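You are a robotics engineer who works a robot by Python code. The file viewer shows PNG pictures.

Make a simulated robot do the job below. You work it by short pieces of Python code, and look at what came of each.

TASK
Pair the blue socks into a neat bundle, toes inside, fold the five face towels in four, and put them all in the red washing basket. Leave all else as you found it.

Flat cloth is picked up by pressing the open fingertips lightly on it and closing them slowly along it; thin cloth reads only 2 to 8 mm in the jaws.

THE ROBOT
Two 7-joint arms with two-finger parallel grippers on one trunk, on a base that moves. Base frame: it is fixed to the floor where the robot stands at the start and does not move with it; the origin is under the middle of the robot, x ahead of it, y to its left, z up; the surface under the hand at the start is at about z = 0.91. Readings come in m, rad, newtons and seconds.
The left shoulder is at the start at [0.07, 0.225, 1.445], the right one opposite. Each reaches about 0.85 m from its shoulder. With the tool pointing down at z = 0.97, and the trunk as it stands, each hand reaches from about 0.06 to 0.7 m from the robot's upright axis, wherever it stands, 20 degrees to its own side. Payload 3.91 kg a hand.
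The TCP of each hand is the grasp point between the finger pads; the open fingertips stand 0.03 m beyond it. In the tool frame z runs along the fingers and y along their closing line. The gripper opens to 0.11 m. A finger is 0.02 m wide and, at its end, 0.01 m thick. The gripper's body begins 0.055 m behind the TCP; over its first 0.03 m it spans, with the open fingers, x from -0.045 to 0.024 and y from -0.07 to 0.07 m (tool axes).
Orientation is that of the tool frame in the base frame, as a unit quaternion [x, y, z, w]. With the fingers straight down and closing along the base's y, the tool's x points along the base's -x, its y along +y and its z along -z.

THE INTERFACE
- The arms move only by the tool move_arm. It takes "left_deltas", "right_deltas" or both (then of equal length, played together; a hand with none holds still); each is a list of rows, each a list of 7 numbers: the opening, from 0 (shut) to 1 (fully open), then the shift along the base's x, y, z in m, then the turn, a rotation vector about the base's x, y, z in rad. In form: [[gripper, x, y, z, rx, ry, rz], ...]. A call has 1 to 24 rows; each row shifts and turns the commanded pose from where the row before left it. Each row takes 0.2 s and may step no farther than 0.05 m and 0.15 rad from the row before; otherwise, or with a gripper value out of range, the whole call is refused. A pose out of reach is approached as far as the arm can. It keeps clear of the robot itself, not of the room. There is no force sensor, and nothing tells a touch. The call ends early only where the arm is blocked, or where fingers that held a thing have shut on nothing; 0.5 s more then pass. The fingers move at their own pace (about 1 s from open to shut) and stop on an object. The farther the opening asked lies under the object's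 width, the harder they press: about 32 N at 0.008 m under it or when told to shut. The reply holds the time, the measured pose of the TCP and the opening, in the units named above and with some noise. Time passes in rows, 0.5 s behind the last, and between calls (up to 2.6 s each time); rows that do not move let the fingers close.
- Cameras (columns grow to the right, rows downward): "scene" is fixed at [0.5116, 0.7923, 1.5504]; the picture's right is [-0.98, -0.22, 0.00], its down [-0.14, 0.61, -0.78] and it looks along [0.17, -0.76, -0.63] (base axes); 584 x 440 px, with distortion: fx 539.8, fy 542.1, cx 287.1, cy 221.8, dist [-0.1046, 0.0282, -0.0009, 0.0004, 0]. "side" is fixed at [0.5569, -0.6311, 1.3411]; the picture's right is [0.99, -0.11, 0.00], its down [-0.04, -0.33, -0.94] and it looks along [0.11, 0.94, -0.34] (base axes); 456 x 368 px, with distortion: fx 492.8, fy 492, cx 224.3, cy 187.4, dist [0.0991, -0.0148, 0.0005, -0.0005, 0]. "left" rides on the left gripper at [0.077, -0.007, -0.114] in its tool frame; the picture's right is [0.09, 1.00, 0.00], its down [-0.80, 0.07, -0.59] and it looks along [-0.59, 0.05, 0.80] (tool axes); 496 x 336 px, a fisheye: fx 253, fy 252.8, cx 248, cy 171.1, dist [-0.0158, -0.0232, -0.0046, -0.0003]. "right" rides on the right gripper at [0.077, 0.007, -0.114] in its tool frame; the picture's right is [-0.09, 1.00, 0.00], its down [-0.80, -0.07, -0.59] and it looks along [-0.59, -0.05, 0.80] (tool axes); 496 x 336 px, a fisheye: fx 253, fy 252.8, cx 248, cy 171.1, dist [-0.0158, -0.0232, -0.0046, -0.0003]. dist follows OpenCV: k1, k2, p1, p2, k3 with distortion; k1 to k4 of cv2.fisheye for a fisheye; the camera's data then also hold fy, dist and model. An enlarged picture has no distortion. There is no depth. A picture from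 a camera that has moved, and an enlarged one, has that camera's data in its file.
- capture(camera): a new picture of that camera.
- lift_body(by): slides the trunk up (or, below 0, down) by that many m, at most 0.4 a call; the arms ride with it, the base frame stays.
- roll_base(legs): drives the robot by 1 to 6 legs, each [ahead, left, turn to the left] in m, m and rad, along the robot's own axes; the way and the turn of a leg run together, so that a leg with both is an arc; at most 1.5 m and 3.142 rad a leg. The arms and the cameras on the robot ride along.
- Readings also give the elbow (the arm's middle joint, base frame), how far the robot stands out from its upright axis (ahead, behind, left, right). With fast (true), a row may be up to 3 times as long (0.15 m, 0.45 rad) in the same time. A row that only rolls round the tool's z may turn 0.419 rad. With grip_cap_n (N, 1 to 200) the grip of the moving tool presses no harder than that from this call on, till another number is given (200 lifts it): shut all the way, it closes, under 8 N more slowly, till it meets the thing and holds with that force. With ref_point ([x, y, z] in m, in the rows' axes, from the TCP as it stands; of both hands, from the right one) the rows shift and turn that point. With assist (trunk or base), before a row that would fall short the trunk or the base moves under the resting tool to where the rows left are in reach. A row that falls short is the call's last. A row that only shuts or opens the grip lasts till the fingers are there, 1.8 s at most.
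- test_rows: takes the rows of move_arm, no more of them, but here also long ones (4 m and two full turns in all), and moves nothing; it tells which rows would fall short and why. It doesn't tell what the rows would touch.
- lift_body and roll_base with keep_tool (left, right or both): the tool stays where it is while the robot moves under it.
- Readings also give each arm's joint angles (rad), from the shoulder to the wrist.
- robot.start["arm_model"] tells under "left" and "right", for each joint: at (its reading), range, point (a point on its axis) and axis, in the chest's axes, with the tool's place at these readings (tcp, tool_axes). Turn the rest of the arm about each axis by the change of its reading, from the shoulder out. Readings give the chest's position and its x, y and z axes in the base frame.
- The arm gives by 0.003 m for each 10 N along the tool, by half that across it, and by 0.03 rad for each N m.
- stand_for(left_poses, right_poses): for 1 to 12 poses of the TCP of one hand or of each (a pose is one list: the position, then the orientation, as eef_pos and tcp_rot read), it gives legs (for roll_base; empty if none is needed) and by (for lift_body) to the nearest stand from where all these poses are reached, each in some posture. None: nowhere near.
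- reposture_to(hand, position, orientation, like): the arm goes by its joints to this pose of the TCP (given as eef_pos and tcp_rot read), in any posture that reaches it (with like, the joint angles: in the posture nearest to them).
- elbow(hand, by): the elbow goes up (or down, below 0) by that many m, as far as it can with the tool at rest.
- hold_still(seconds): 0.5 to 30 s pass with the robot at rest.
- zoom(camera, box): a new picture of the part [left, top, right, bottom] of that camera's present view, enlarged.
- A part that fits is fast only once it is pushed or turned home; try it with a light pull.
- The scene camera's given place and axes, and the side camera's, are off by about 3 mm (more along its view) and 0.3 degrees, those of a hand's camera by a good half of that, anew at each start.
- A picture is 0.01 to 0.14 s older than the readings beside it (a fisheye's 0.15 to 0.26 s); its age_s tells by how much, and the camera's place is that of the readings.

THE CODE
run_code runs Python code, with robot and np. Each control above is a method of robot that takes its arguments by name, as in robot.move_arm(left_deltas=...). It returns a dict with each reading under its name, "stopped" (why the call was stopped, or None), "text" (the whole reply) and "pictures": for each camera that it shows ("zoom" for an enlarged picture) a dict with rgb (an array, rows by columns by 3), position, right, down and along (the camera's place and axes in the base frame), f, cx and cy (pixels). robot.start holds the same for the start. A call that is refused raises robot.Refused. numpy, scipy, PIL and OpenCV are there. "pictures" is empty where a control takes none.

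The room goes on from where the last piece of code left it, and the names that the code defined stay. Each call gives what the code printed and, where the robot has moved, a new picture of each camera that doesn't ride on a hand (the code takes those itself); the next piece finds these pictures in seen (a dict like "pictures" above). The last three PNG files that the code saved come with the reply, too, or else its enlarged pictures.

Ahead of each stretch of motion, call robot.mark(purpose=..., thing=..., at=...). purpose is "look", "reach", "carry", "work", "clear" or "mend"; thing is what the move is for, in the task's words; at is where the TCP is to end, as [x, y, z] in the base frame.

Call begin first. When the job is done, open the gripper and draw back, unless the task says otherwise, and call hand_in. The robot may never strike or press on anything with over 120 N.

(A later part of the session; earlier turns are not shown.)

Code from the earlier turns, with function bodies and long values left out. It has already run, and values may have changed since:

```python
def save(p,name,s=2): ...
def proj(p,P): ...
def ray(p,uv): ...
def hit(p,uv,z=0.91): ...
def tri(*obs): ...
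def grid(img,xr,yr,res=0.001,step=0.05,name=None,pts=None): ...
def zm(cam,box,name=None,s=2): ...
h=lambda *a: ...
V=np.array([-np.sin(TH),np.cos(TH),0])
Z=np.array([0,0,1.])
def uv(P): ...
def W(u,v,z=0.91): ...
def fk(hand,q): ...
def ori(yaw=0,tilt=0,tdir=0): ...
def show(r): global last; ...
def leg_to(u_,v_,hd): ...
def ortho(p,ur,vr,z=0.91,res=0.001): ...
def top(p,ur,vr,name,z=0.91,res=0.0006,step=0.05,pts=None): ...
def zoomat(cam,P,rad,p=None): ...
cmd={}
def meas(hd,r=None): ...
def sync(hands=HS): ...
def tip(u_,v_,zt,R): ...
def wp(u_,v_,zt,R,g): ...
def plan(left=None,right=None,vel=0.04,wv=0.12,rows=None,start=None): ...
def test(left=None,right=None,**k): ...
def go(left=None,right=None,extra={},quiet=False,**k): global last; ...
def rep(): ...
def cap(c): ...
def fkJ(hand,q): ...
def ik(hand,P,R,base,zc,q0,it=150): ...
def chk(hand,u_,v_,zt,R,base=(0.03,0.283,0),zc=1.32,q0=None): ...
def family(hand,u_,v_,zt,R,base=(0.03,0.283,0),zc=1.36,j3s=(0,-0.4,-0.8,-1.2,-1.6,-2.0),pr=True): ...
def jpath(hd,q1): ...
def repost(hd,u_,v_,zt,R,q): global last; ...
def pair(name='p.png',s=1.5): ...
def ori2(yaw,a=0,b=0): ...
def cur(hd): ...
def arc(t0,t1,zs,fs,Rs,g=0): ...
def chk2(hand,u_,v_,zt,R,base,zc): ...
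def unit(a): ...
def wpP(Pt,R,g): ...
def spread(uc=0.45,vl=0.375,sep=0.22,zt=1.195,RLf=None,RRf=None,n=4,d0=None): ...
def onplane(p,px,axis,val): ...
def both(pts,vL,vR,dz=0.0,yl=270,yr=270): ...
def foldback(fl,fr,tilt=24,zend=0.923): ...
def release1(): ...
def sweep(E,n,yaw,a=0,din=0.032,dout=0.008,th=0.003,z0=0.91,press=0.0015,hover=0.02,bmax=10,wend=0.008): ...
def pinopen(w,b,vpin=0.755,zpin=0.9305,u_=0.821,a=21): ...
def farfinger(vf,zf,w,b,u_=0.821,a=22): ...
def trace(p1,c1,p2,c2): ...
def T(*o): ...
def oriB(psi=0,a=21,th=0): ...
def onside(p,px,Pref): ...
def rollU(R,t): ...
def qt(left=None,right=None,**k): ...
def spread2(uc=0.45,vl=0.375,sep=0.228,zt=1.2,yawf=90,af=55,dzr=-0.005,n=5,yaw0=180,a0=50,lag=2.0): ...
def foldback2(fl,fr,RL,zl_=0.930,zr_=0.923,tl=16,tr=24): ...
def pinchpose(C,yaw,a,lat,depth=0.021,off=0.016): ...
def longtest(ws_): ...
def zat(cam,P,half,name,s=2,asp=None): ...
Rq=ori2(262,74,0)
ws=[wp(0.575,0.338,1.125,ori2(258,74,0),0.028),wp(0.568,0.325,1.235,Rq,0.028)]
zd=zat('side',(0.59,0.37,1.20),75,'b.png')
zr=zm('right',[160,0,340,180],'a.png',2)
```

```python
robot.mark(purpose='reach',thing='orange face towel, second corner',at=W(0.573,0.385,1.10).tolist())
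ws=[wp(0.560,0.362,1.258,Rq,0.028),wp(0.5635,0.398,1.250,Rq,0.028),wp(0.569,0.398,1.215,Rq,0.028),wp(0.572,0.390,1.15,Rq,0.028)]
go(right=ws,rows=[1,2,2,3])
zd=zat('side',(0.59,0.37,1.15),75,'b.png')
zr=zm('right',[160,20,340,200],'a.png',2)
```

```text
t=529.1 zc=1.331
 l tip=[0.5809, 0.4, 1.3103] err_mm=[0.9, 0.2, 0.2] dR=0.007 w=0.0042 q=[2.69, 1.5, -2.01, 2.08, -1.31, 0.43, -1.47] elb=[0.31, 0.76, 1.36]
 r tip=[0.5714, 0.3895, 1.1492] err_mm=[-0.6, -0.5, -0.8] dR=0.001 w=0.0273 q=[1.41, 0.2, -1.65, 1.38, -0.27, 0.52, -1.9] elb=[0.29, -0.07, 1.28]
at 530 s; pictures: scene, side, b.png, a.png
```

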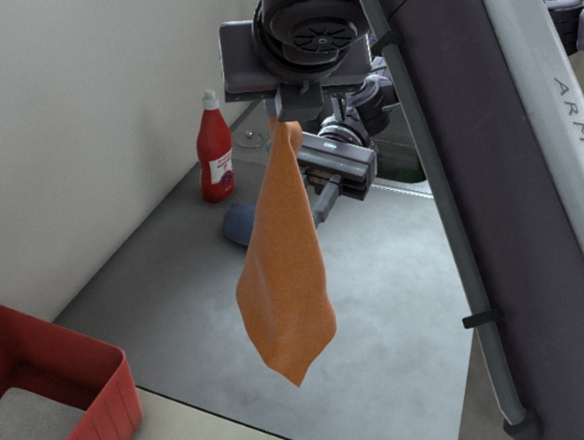

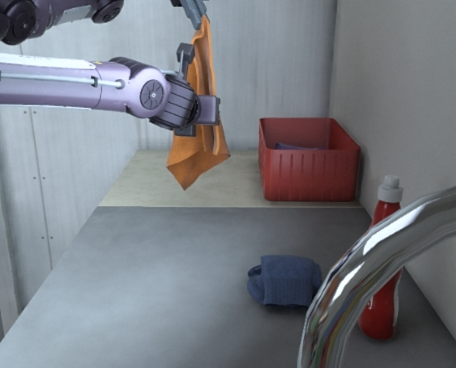

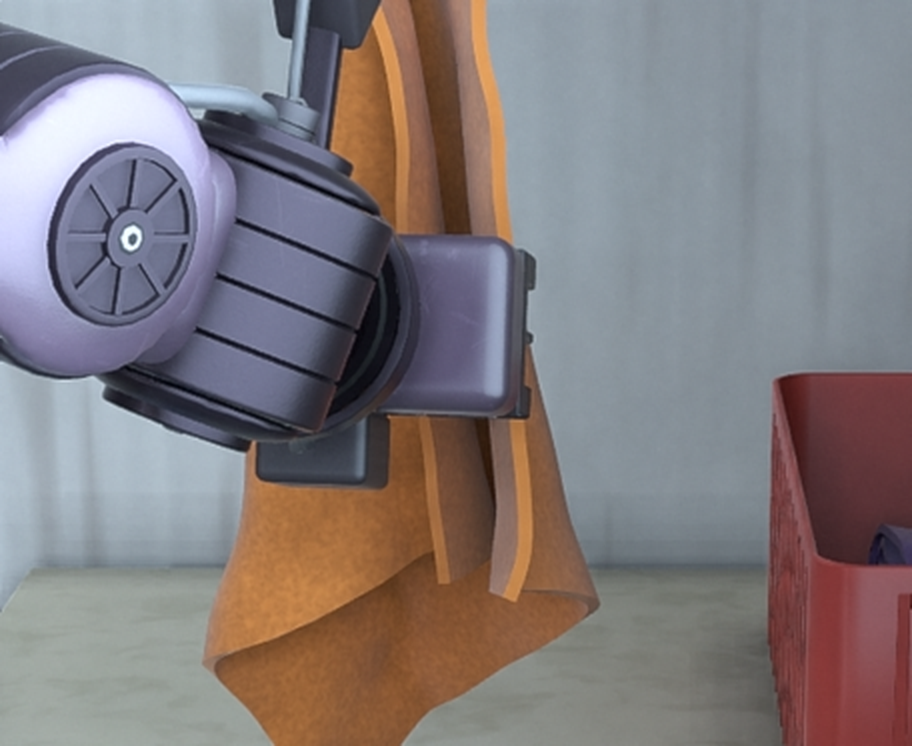

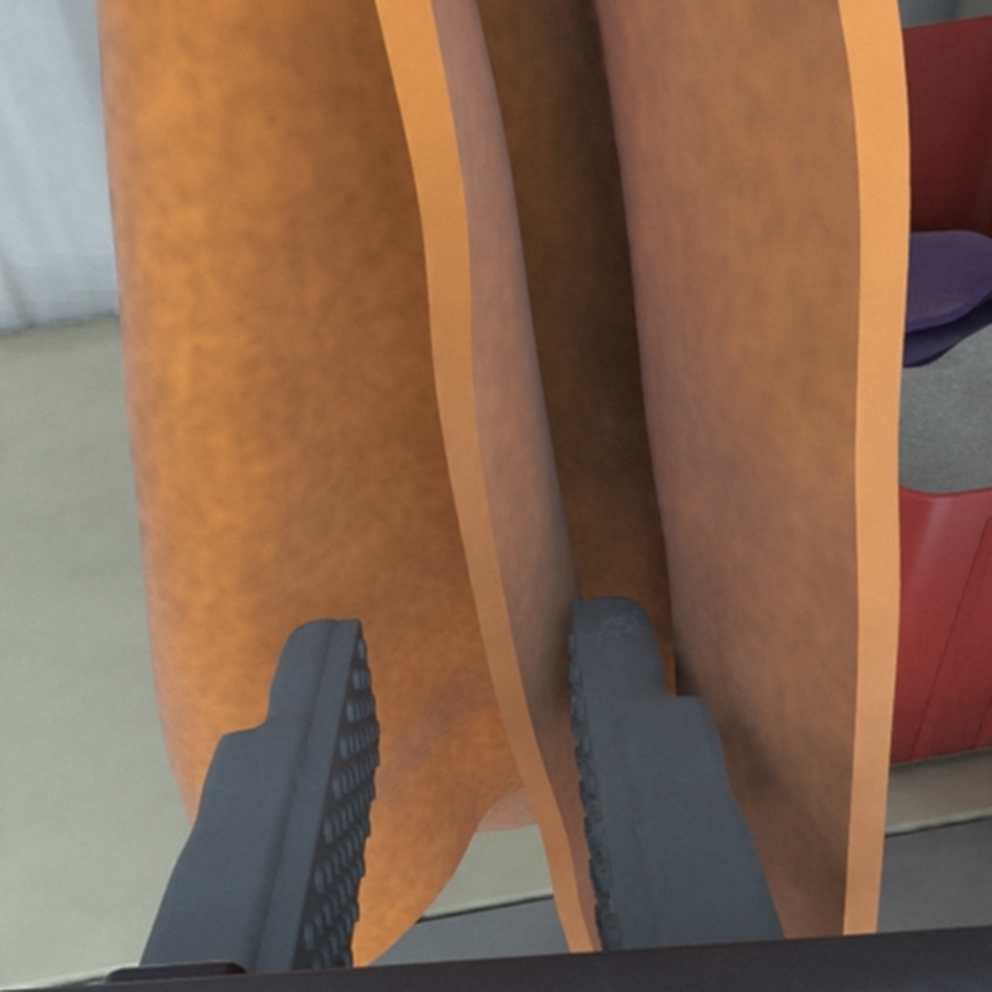

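```python
print(onplane(zd,h(444,582),V,0.357))
go(right=[wp(0.572,0.381,1.098,Rq,0.026)],rows=[3])
zd=zat('side',(0.59,0.37,1.10),45,'b.png')
zr=zm('right',[180,70,330,220],'a.png',2)
```

```text
[0.5856 0.357  1.0861]
t=531.5 zc=1.331
 l tip=[0.5811, 0.4002, 1.3103] err_mm=[1.0, 0.3, 0.2] dR=0.008 w=0.0042 q=[2.69, 1.5, -2.01, 2.08, -1.31, 0.43, -1.47] elb=[0.31, 0.76, 1.36]
 r tip=[0.5711, 0.3802, 1.0976] err_mm=[-0.9, -0.8, -0.4] dR=0.001 w=0.0273 q=[1.34, 0.19, -1.7, 1.32, -0.23, 0.55, -1.98] elb=[0.29, -0.07, 1.26]
at 532 s; pictures: scene, side, b.png, a.png
```

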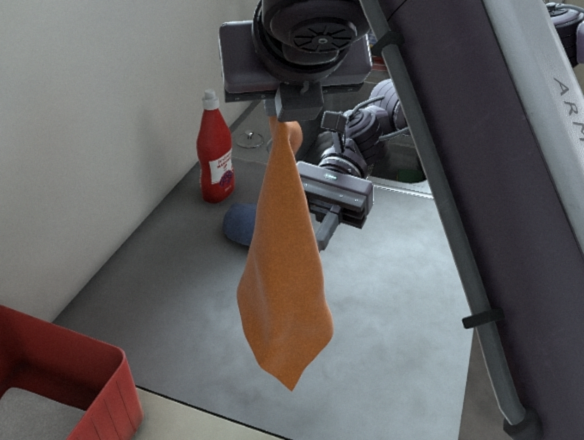

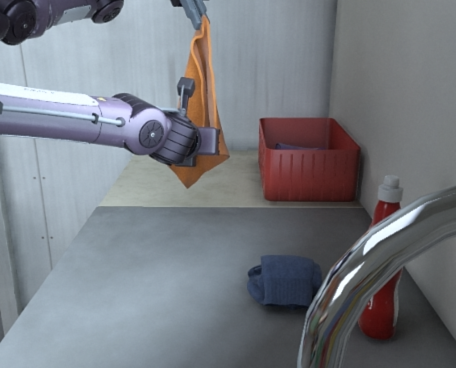

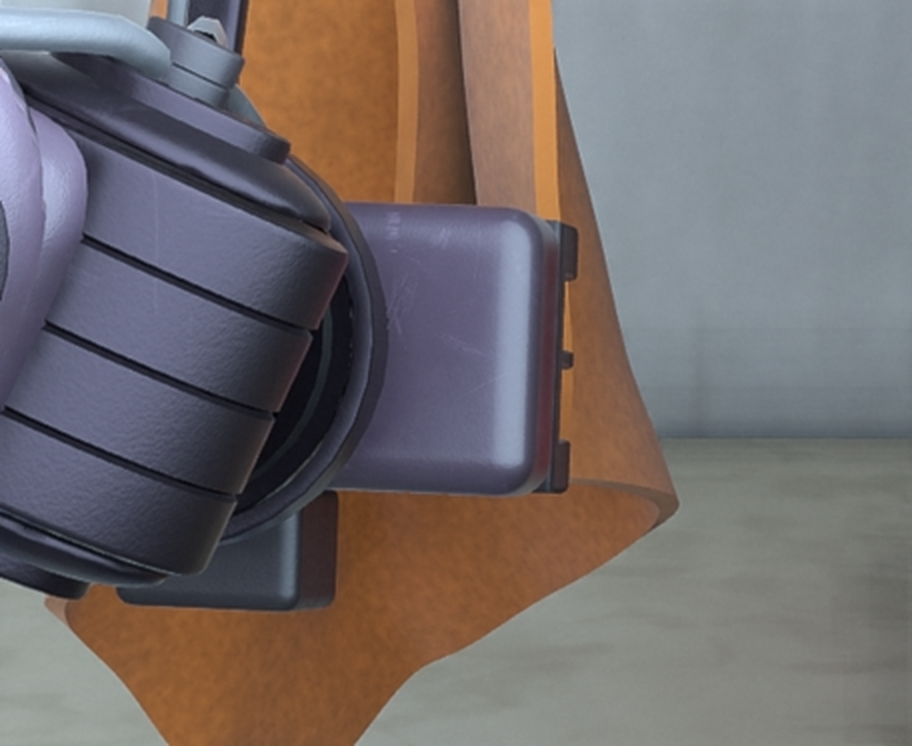

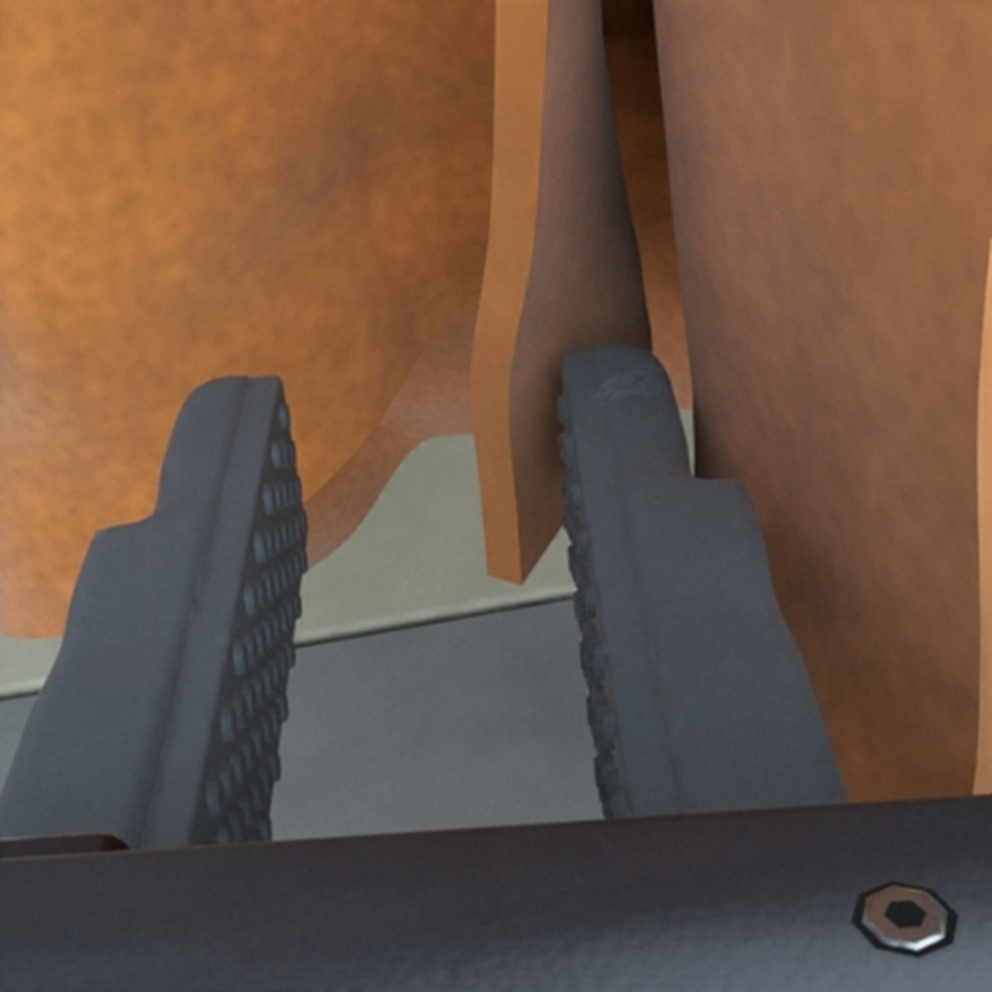

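```python
Pt=meas('right')[0]+0.03*cmd['right'][1][:,2];R=cmd['right'][1]
for z_ in (1.082,1.086,1.09):
    X=onplane(zr,h(505,578),Z,z_); print(np.round(X,4),np.round((W(*X)-Pt)@R,4), np.linalg.norm(W(*X)-zr['position']))
print(zr['f']*2*0.0037/34)
```

```text
[0.5754 0.3754 1.082 ] [-0.0162  0.005   0.0004] 0.17295633894215062
[0.575 0.372 1.086] [-0.0133  0.005  -0.0041] 0.16765905444162532
[0.5746 0.3685 1.09  ] [-0.0104  0.0051 -0.0085] 0.16236176994110008
0.1654335294117647
at 532 s; pictures: none, as the robot has not moved
```

```python
Pn=W(*cur('right'))+0.017*R[:,2]+0.004*R[:,0]+0.002*R[:,1]
go(right=[wpP(Pn,Rq,0.022)],rows=[2])
zr=zm('right',[180,70,330,220],'a.png',2)
```

```text
t=533.3 zc=1.331
 l tip=[0.581, 0.4004, 1.3103] err_mm=[1.0, 0.5, 0.2] dR=0.008 w=0.0042 q=[2.69, 1.5, -2.01, 2.08, -1.31, 0.43, -1.47] elb=[0.31, 0.76, 1.36]
 r tip=[0.5754, 0.3976, 1.0966] err_mm=[-1.0, -0.4, -0.4] dR=0.004 w=0.0243 q=[1.33, 0.14, -1.7, 1.28, -0.23, 0.54, -1.97] elb=[0.3, -0.06, 1.26]
at 533 s; pictures: scene, side, a.png
```

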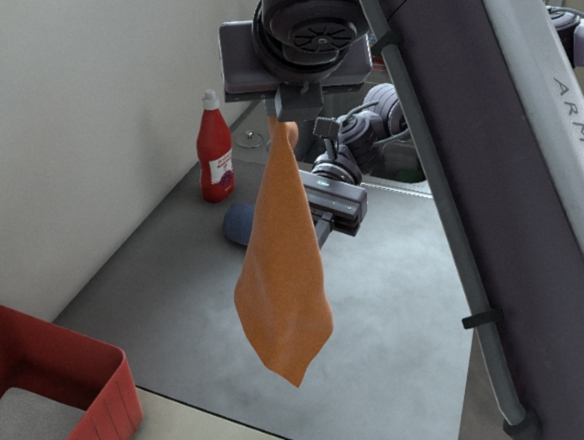

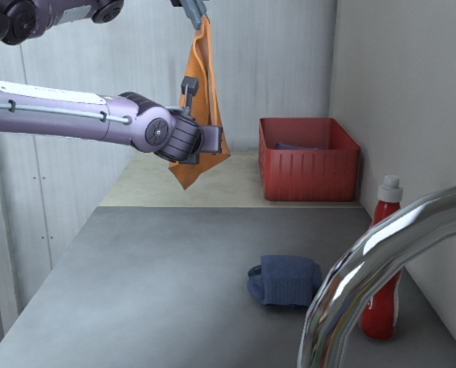

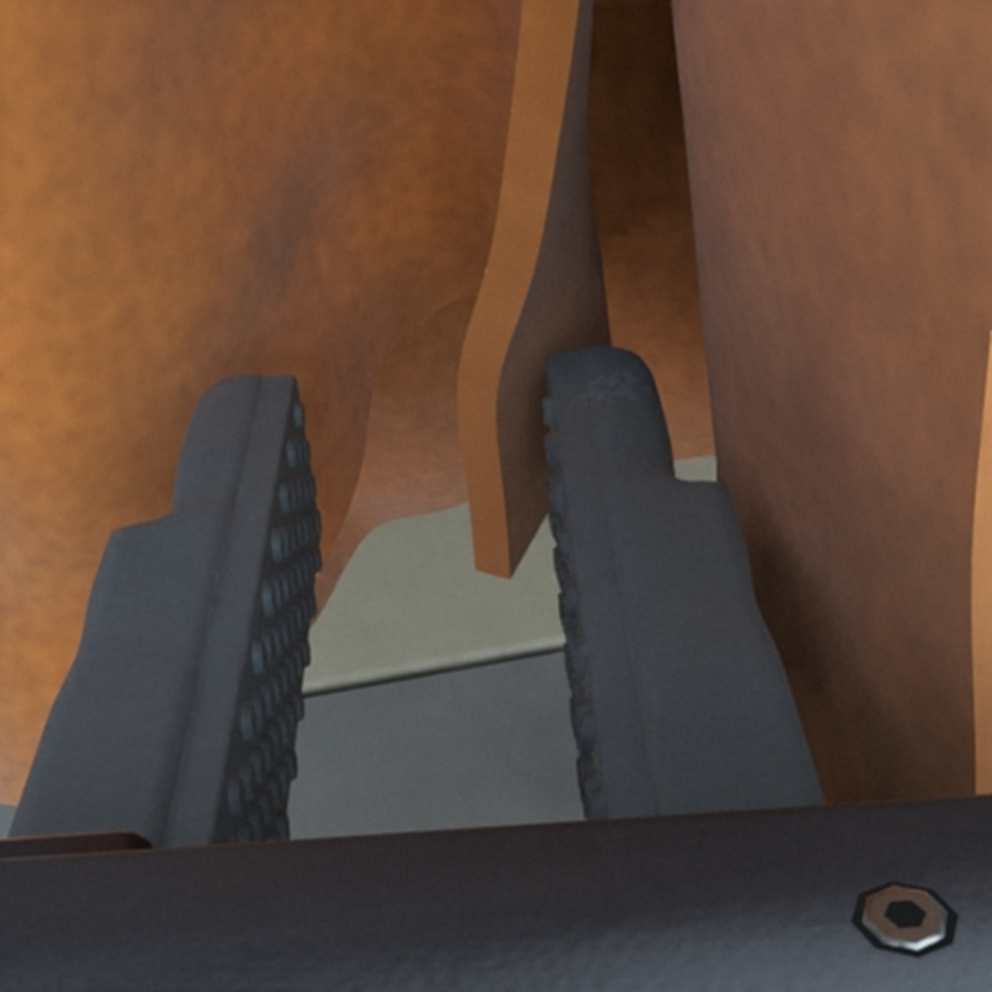

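```python
Rq2=ori2(252,74,0)
go(right=[wp(0.579,0.399,1.122,ori2(255,74,0),0.024),wp(0.579,0.397,1.095,Rq2,0.024)],rows=[2,3])
zr=zm('right',[180,70,330,220],'a.png',2)
zd=zat('side',(0.59,0.37,1.10),45,'b.png')
```

```text
t=535.7 zc=1.331
 l tip=[0.5809, 0.4001, 1.3104] err_mm=[0.9, 0.3, 0.3] dR=0.007 w=0.0042 q=[2.69, 1.5, -2.01, 2.08, -1.31, 0.43, -1.47] elb=[0.31, 0.76, 1.36]
 r tip=[0.5785, 0.3964, 1.0951] err_mm=[-0.4, -0.6, 0.2] dR=0.006 w=0.0243 q=[1.29, 0.2, -1.68, 1.43, -0.18, 0.28, -1.93] elb=[0.28, -0.07, 1.25]
at 536 s; pictures: scene, side, a.png, b.png
```

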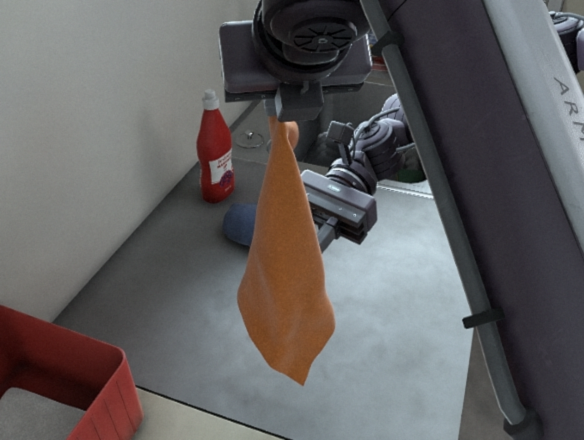

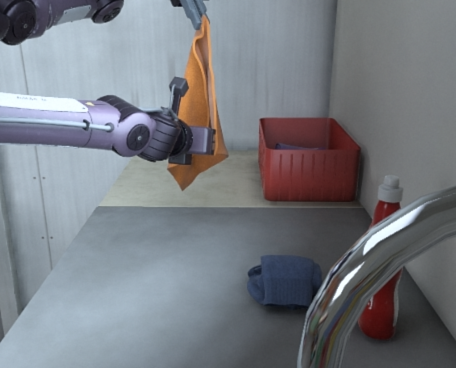

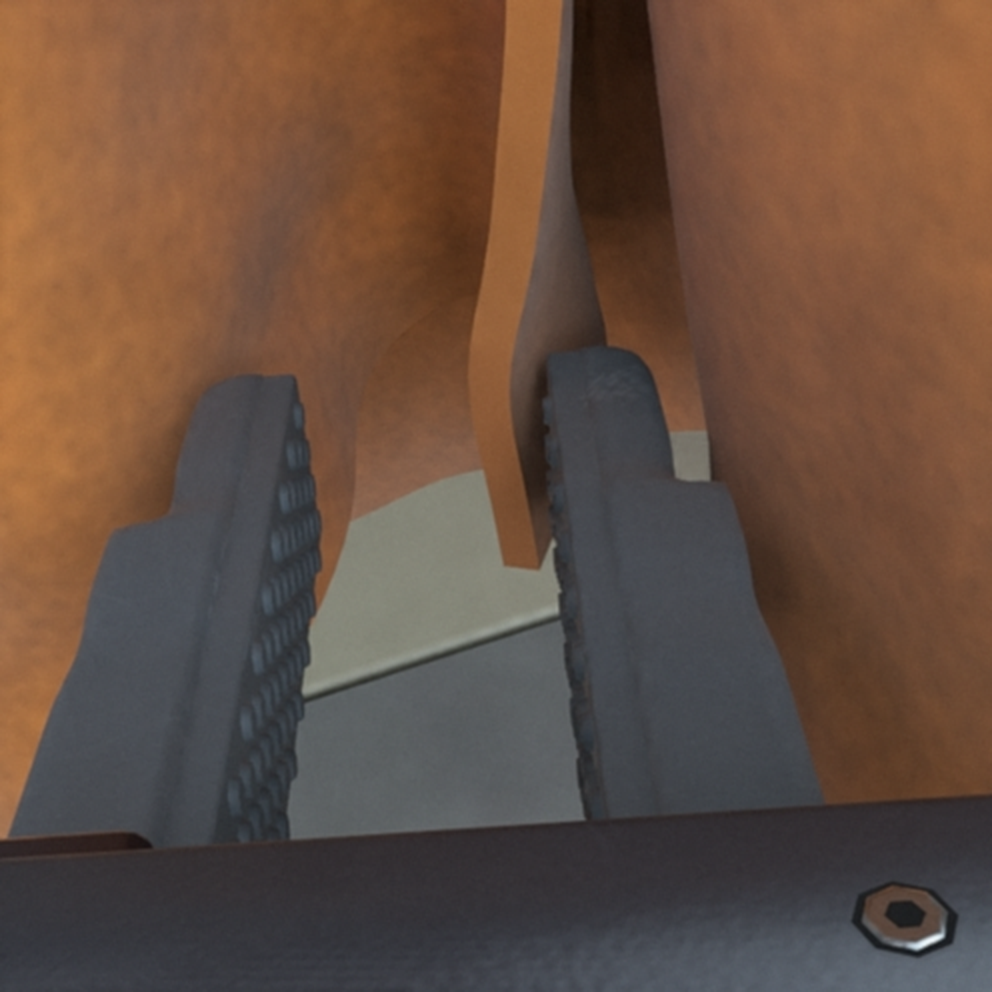

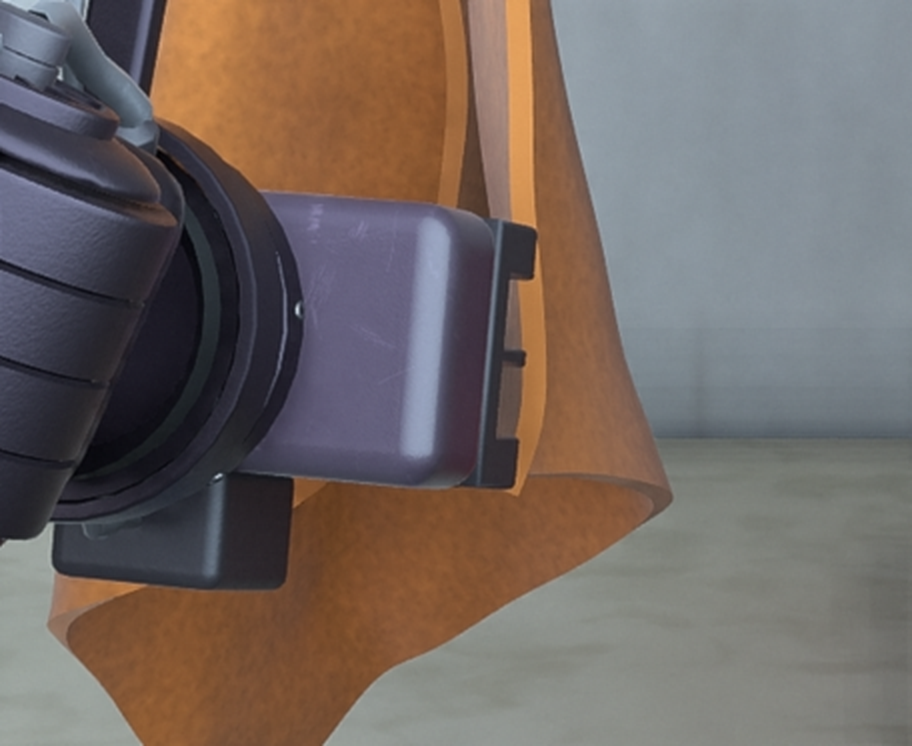

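```python
R=Rq2
Pn=W(*cur('right'))+0.020*R[:,2]+0.005*R[:,0]+0.005*R[:,1]
go(right=[wpP(W(*cur('right'))+0.004*R[:,1],R,0.013),wpP(Pn,R,0.013)],rows=[2,1])
zr=zm('right',[180,70,330,220],'a.png',2)
zd=zat('side',(0.59,0.37,1.10),45,'b.png')
```

```text
t=539.2 zc=1.331
 l tip=[0.5807, 0.3998, 1.3105] err_mm=[0.6, -0.1, 0.4] dR=0.008 w=0.0042 q=[2.69, 1.5, -2.01, 2.08, -1.31, 0.43, -1.47] elb=[0.31, 0.76, 1.36]
 r tip=[0.5893, 0.414, 1.0942] err_mm=[-0.7, -1.0, 0.1] dR=0.009 w=0.0135 q=[1.29, 0.13, -1.67, 1.35, -0.19, 0.29, -1.93] elb=[0.29, -0.05, 1.25]
at 540 s; pictures: scene, side, a.png, b.png
```

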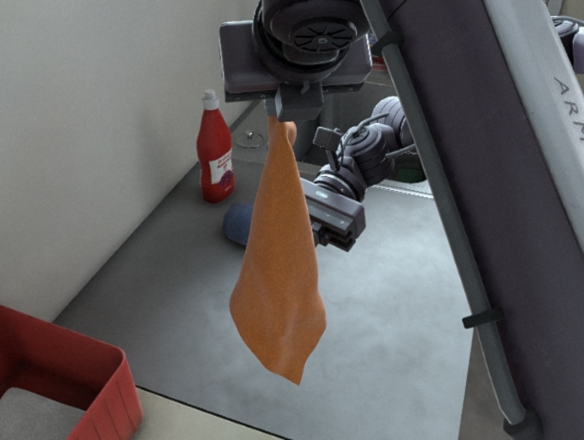

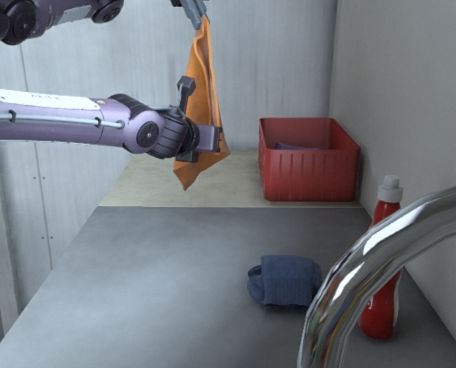

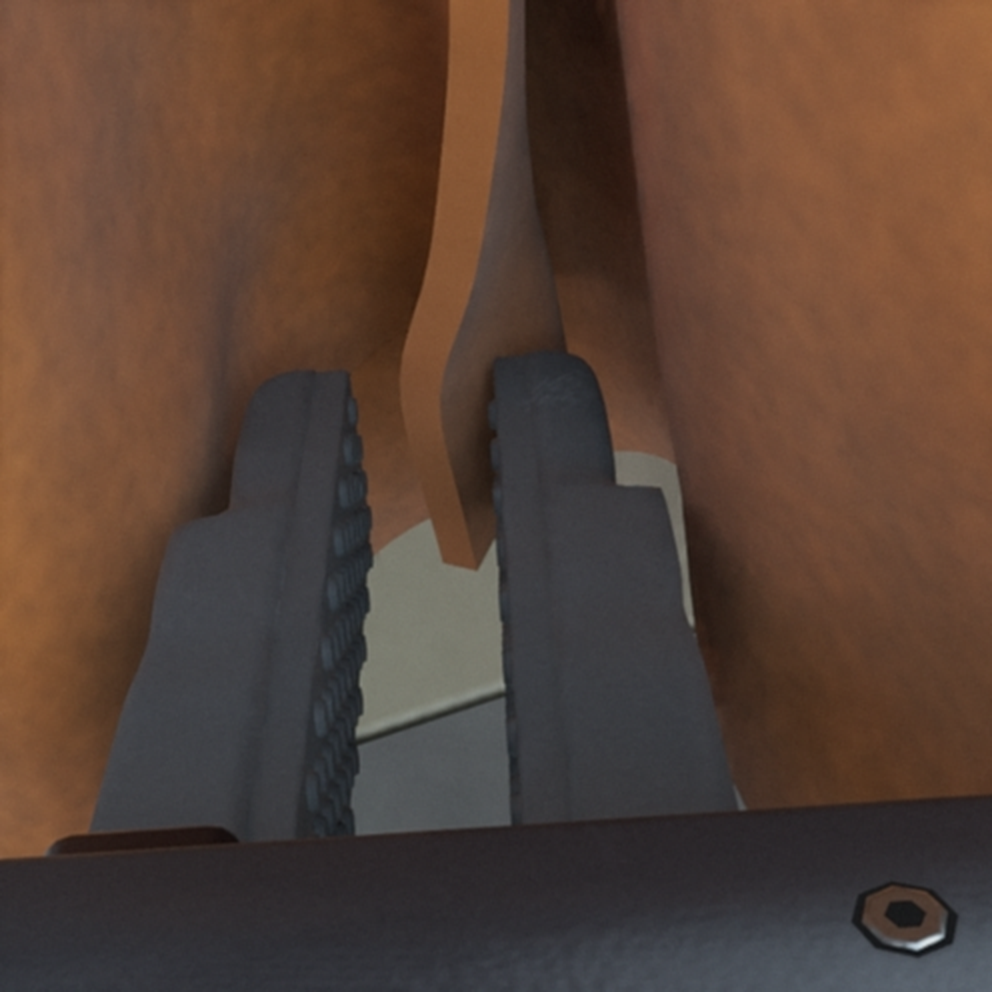

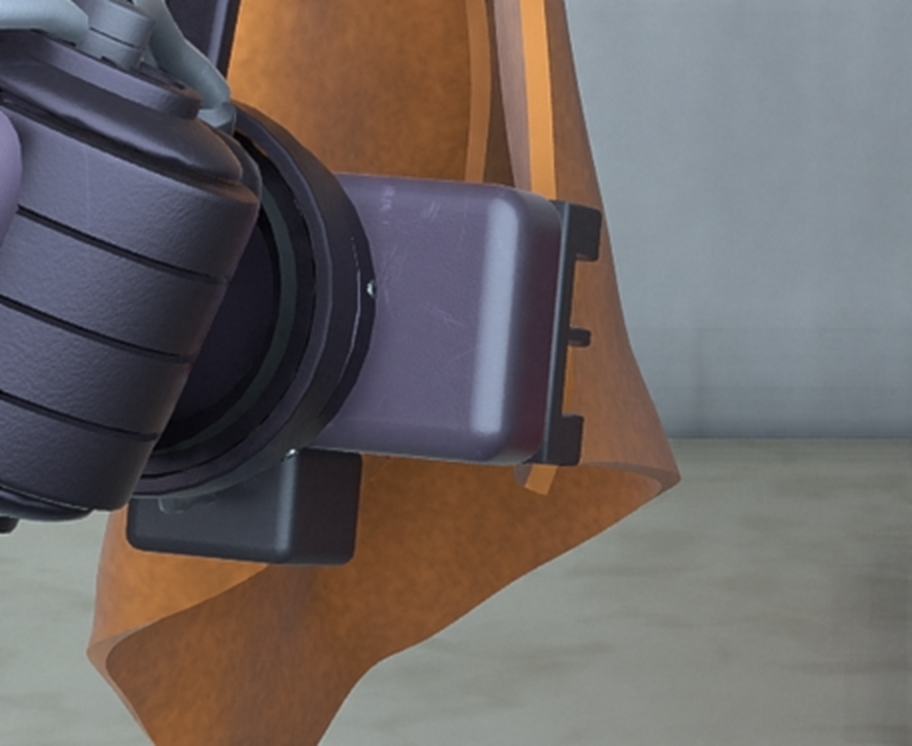

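```python
Pn=W(*cur('right'))+0.004*R[:,1]
go(right=[wpP(Pn,R,0.0),wpP(Pn,R,0.0)],rows=[1,2])
zr=zm('right',[180,70,330,220],'a.png',2)
```

```text
t=543.3 zc=1.331
 l tip=[0.581, 0.4002, 1.3103] err_mm=[1.0, 0.3, 0.2] dR=0.007 w=0.0042 q=[2.69, 1.5, -2.01, 2.08, -1.31, 0.43, -1.47] elb=[0.31, 0.76, 1.36]
 r tip=[0.5935, 0.4131, 1.0941] err_mm=[-0.5, -0.7, -0.1] dR=0.005 w=0.0024 q=[1.29, 0.12, -1.67, 1.34, -0.19, 0.3, -1.93] elb=[0.3, -0.05, 1.25]
at 544 s; pictures: scene, side, a.png
```

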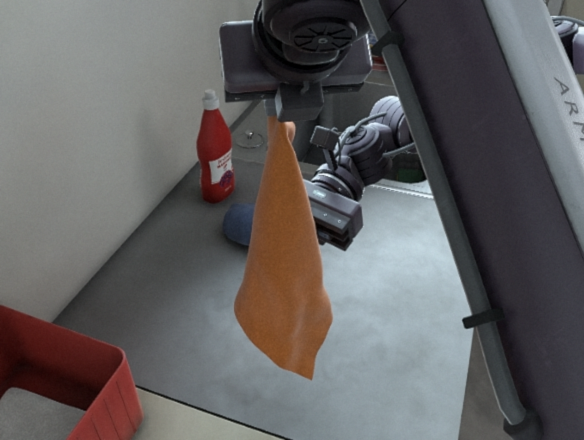

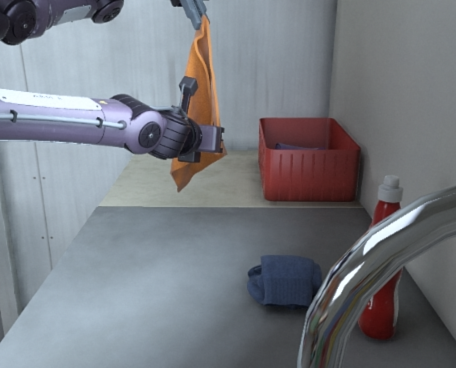

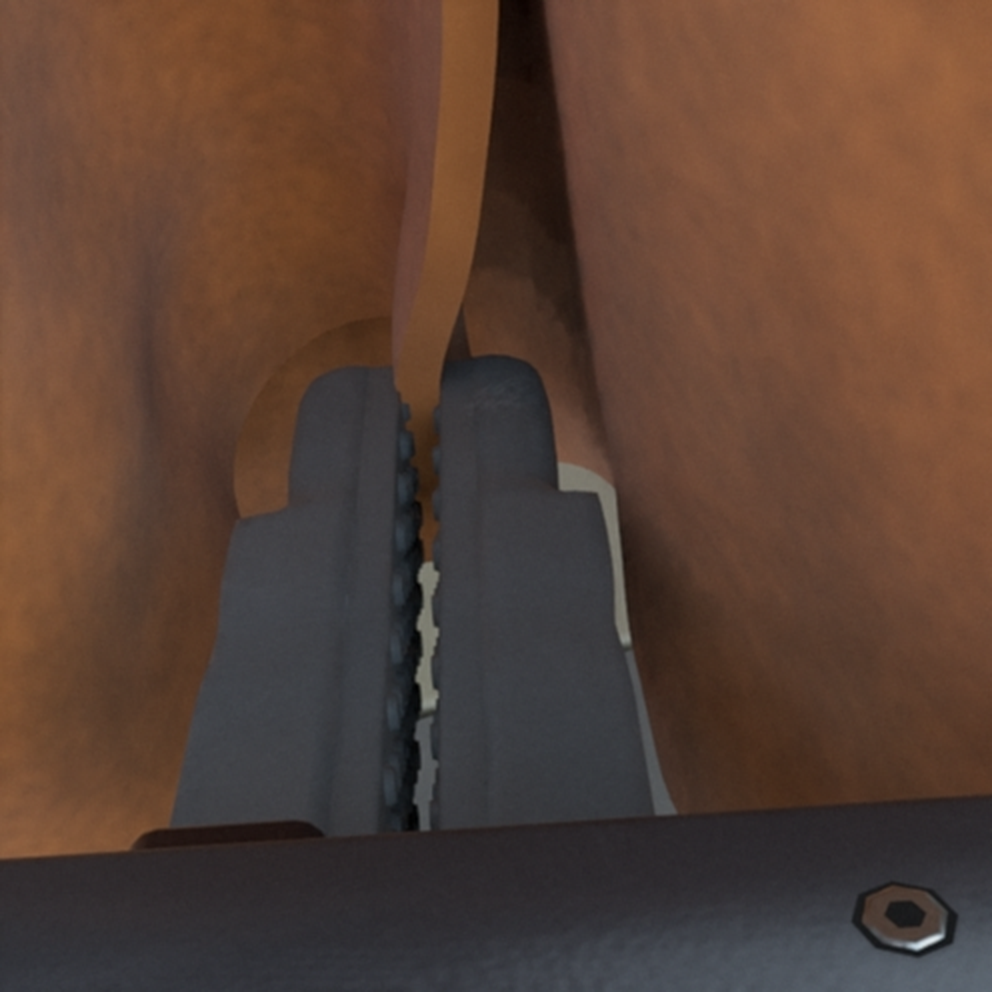

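```python
RL=ori2(270,8,0)
wl,wr=spread2(uc=0.46,yaw0=120,a0=44,yawf=270,af=8,dzr=0,n=6,lag=1.6,sep=0.226)
for a,b in zip(wl,wr):
    A=uv(a[0]+0.03*a[1][:,2]);B=uv(b[0]+0.03*b[1][:,2]); print(np.round(A,3),np.round(B,3),round(np.linalg.norm(A-B),3))
print(qt(left=wl[:3],right=wr[:3])[:300])
```

```text
[0.573 0.396 1.292] [0.587 0.352 1.084] 0.213
[0.559 0.392 1.273] [0.571 0.294 1.087] 0.211
[0.54  0.387 1.255] [0.55  0.243 1.101] 0.211
[0.517 0.383 1.237] [0.524 0.2   1.126] 0.214
[0.49  0.379 1.218] [0.494 0.168 1.159] 0.219
[0.46  0.375 1.2  ] [0.46  0.149 1.2  ] 0.226
every row is in reach
at 545 s; pictures: scene, side
```

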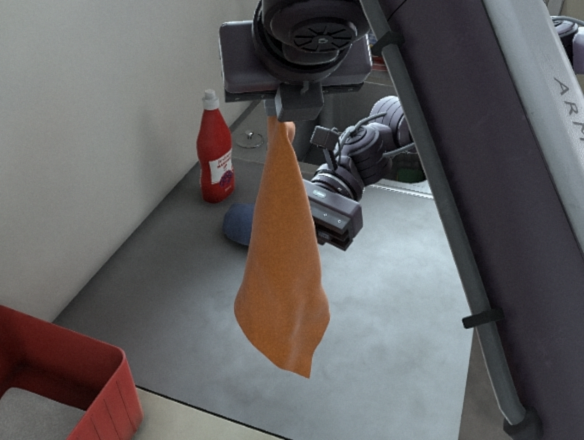

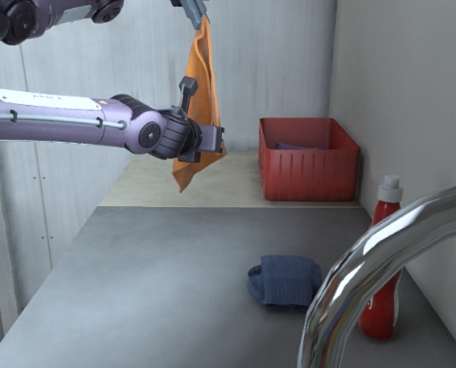

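```python
wl,wr=spread2(uc=0.46,yaw0=120,a0=44,yawf=270,af=8,dzr=0,n=6,lag=1.6,sep=0.212)
robot.mark(purpose='work',thing='orange face towel, spread out',at=W(0.46,0.375,1.2).tolist())
go(left=wl,right=wr)
zd=zat('side',(0.46,0.27,1.08),130,'b.png')
pl,pr=pair('a.png')
```

```text
t=552.2 zc=1.331
 l tip=[0.4599, 0.3755, 1.2004] err_mm=[0.1, 0.5, 0.4] dR=0.006 w=0.0042 q=[2.7, 0.67, -2.28, 2.19, -1.35, 0.73, 1.58] elb=[0.35, 0.61, 1.55]
 r tip=[0.4601, 0.1629, 1.1998] err_mm=[0.1, 0.1, -0.2] dR=0.009 w=0.0024 q=[2.34, 0.13, -1.95, 1.67, -1.23, 0.73, -1.96] elb=[0.23, -0.03, 1.54]
at 553 s; pictures: scene, side, b.png, a.png
```

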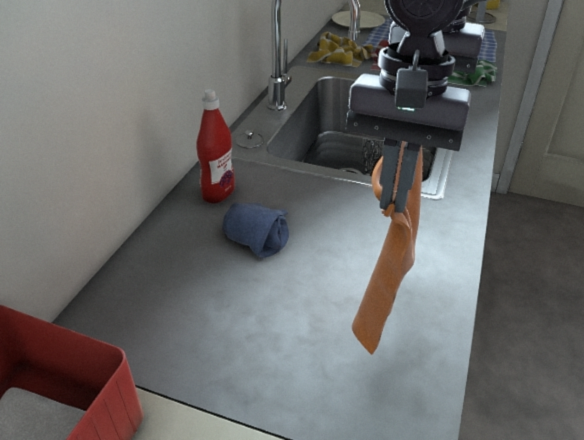

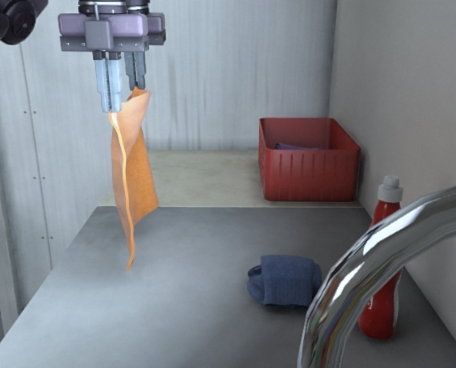

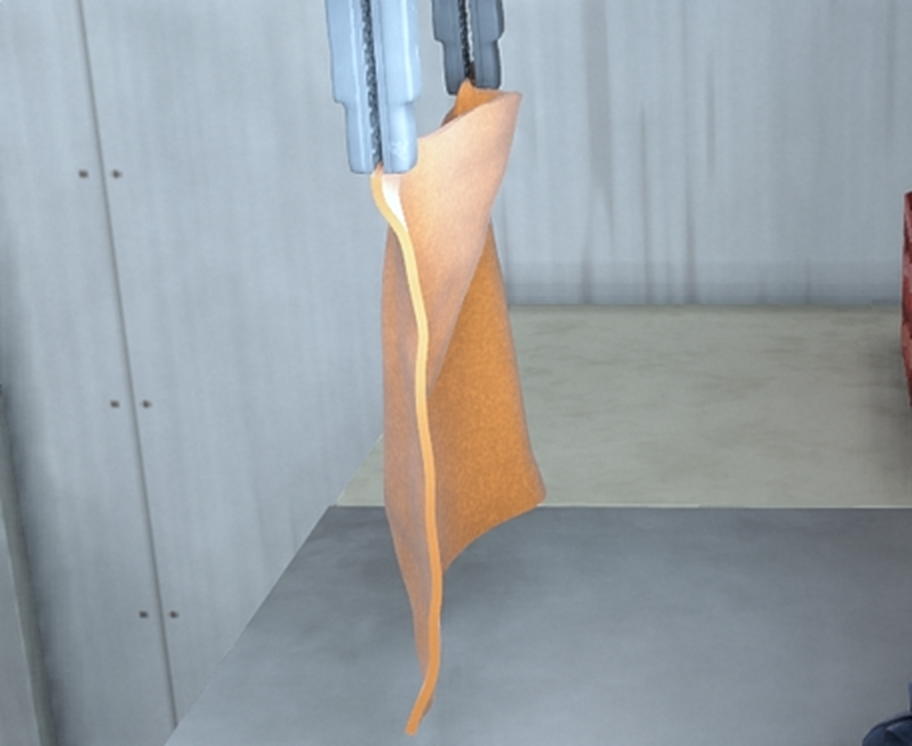

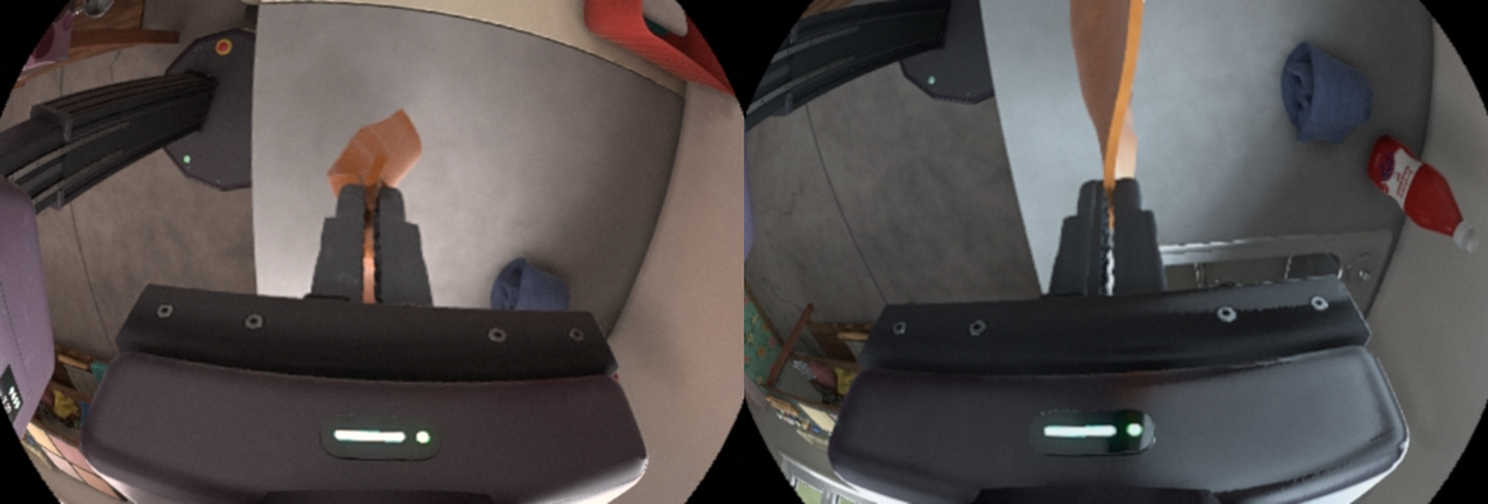

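```python
zc=zat('scene',(0.46,0.33,1.17),70,'a.png',2)
zd2=zat('side',(0.46,0.33,1.18),45,'b.png')
zl=zm('left',[190,50,310,170],'c.png',2)
```

```text
at 557 s; pictures: a.png, b.png, c.png
```

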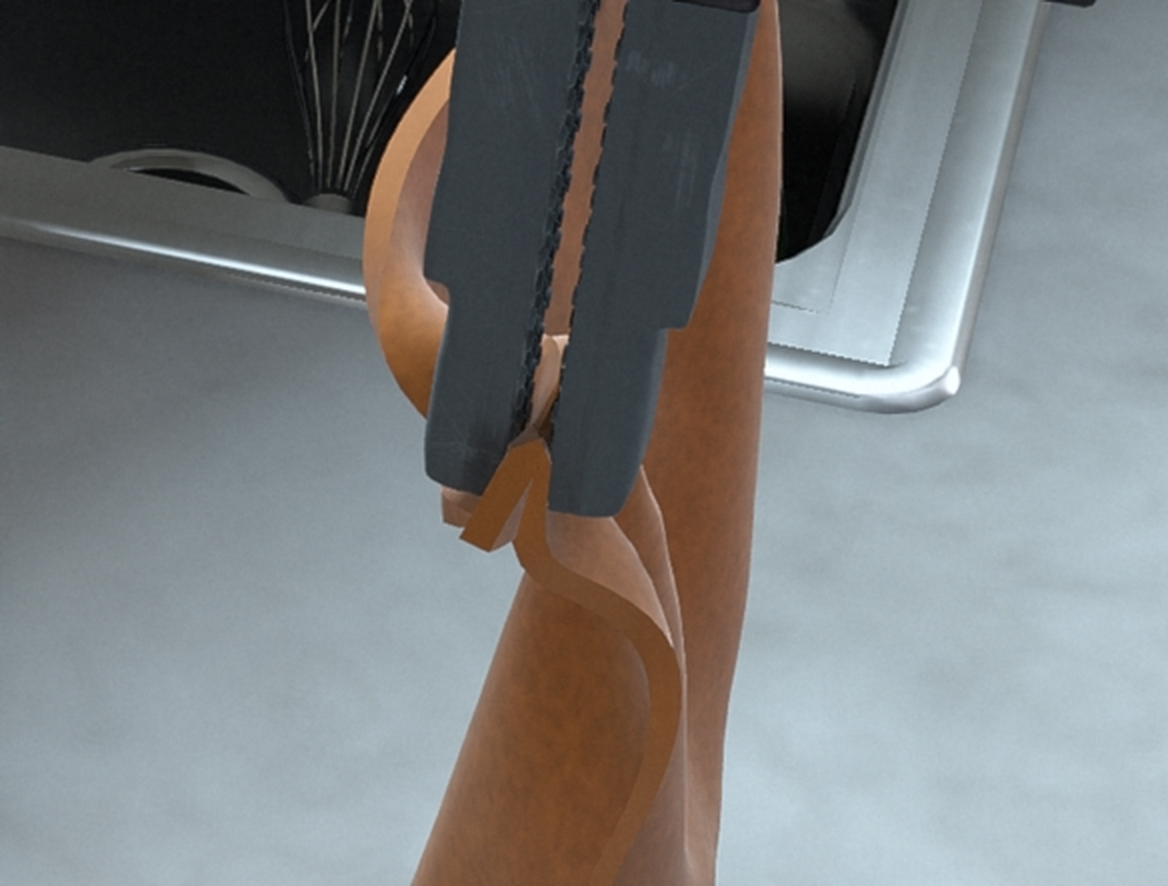

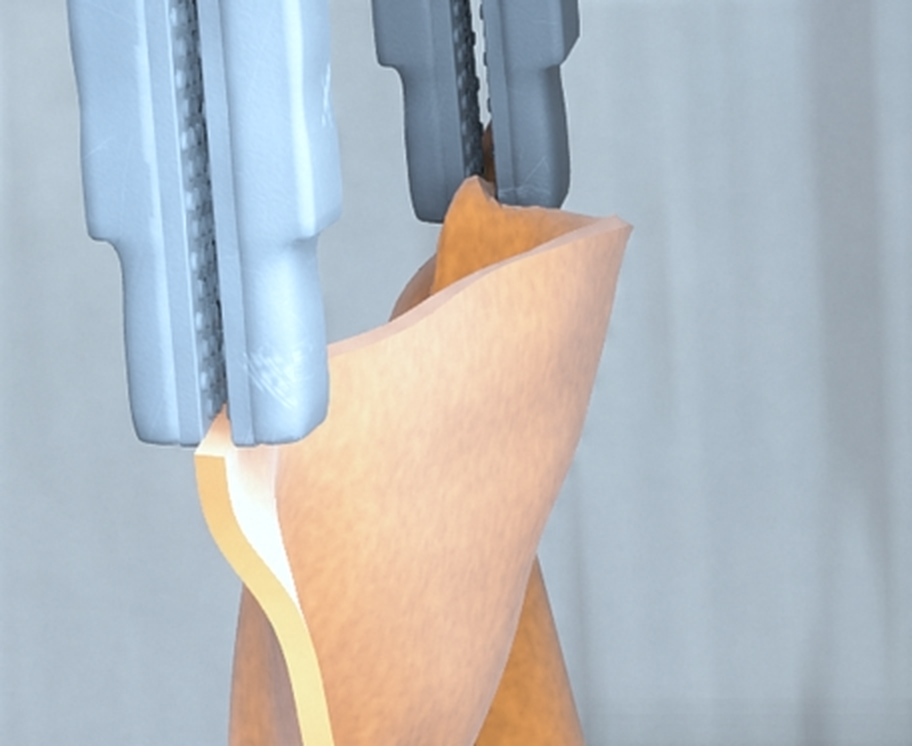

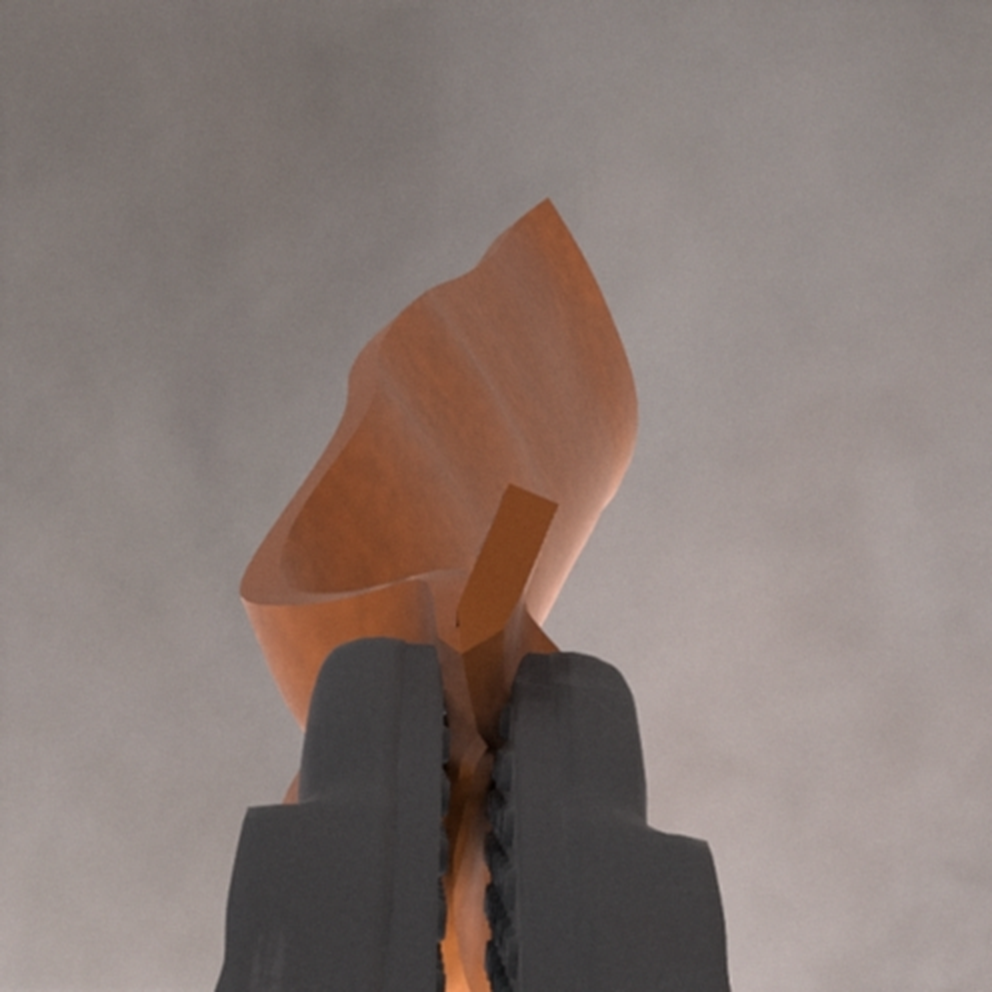

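```python
A=T((zc,h(476,545)),(zl,h(534,495)))
print('G',onplane(zd2,h(210,457),Z,1.198), onplane(zd2,h(210,457),V,0.147))
B=T((zc,h(372,250)),(zd2,h(628,222)))
pc=cap('scene'); ps=cap('side')
zc=zat('scene',(0.47,0.33,1.05),130,'a.png',2)
zd=zat('side',(0.46,0.27,1.05),110,'b.png')
```

```text
[0.4632 0.3953 1.1992] [0.9 0.9]
G [0.4558 0.1632 1.198 ] [0.4597 0.147  1.2012]
[0.4901 0.3426 1.2046] [0.1 0.1]
at 558 s; pictures: a.png, b.png
```

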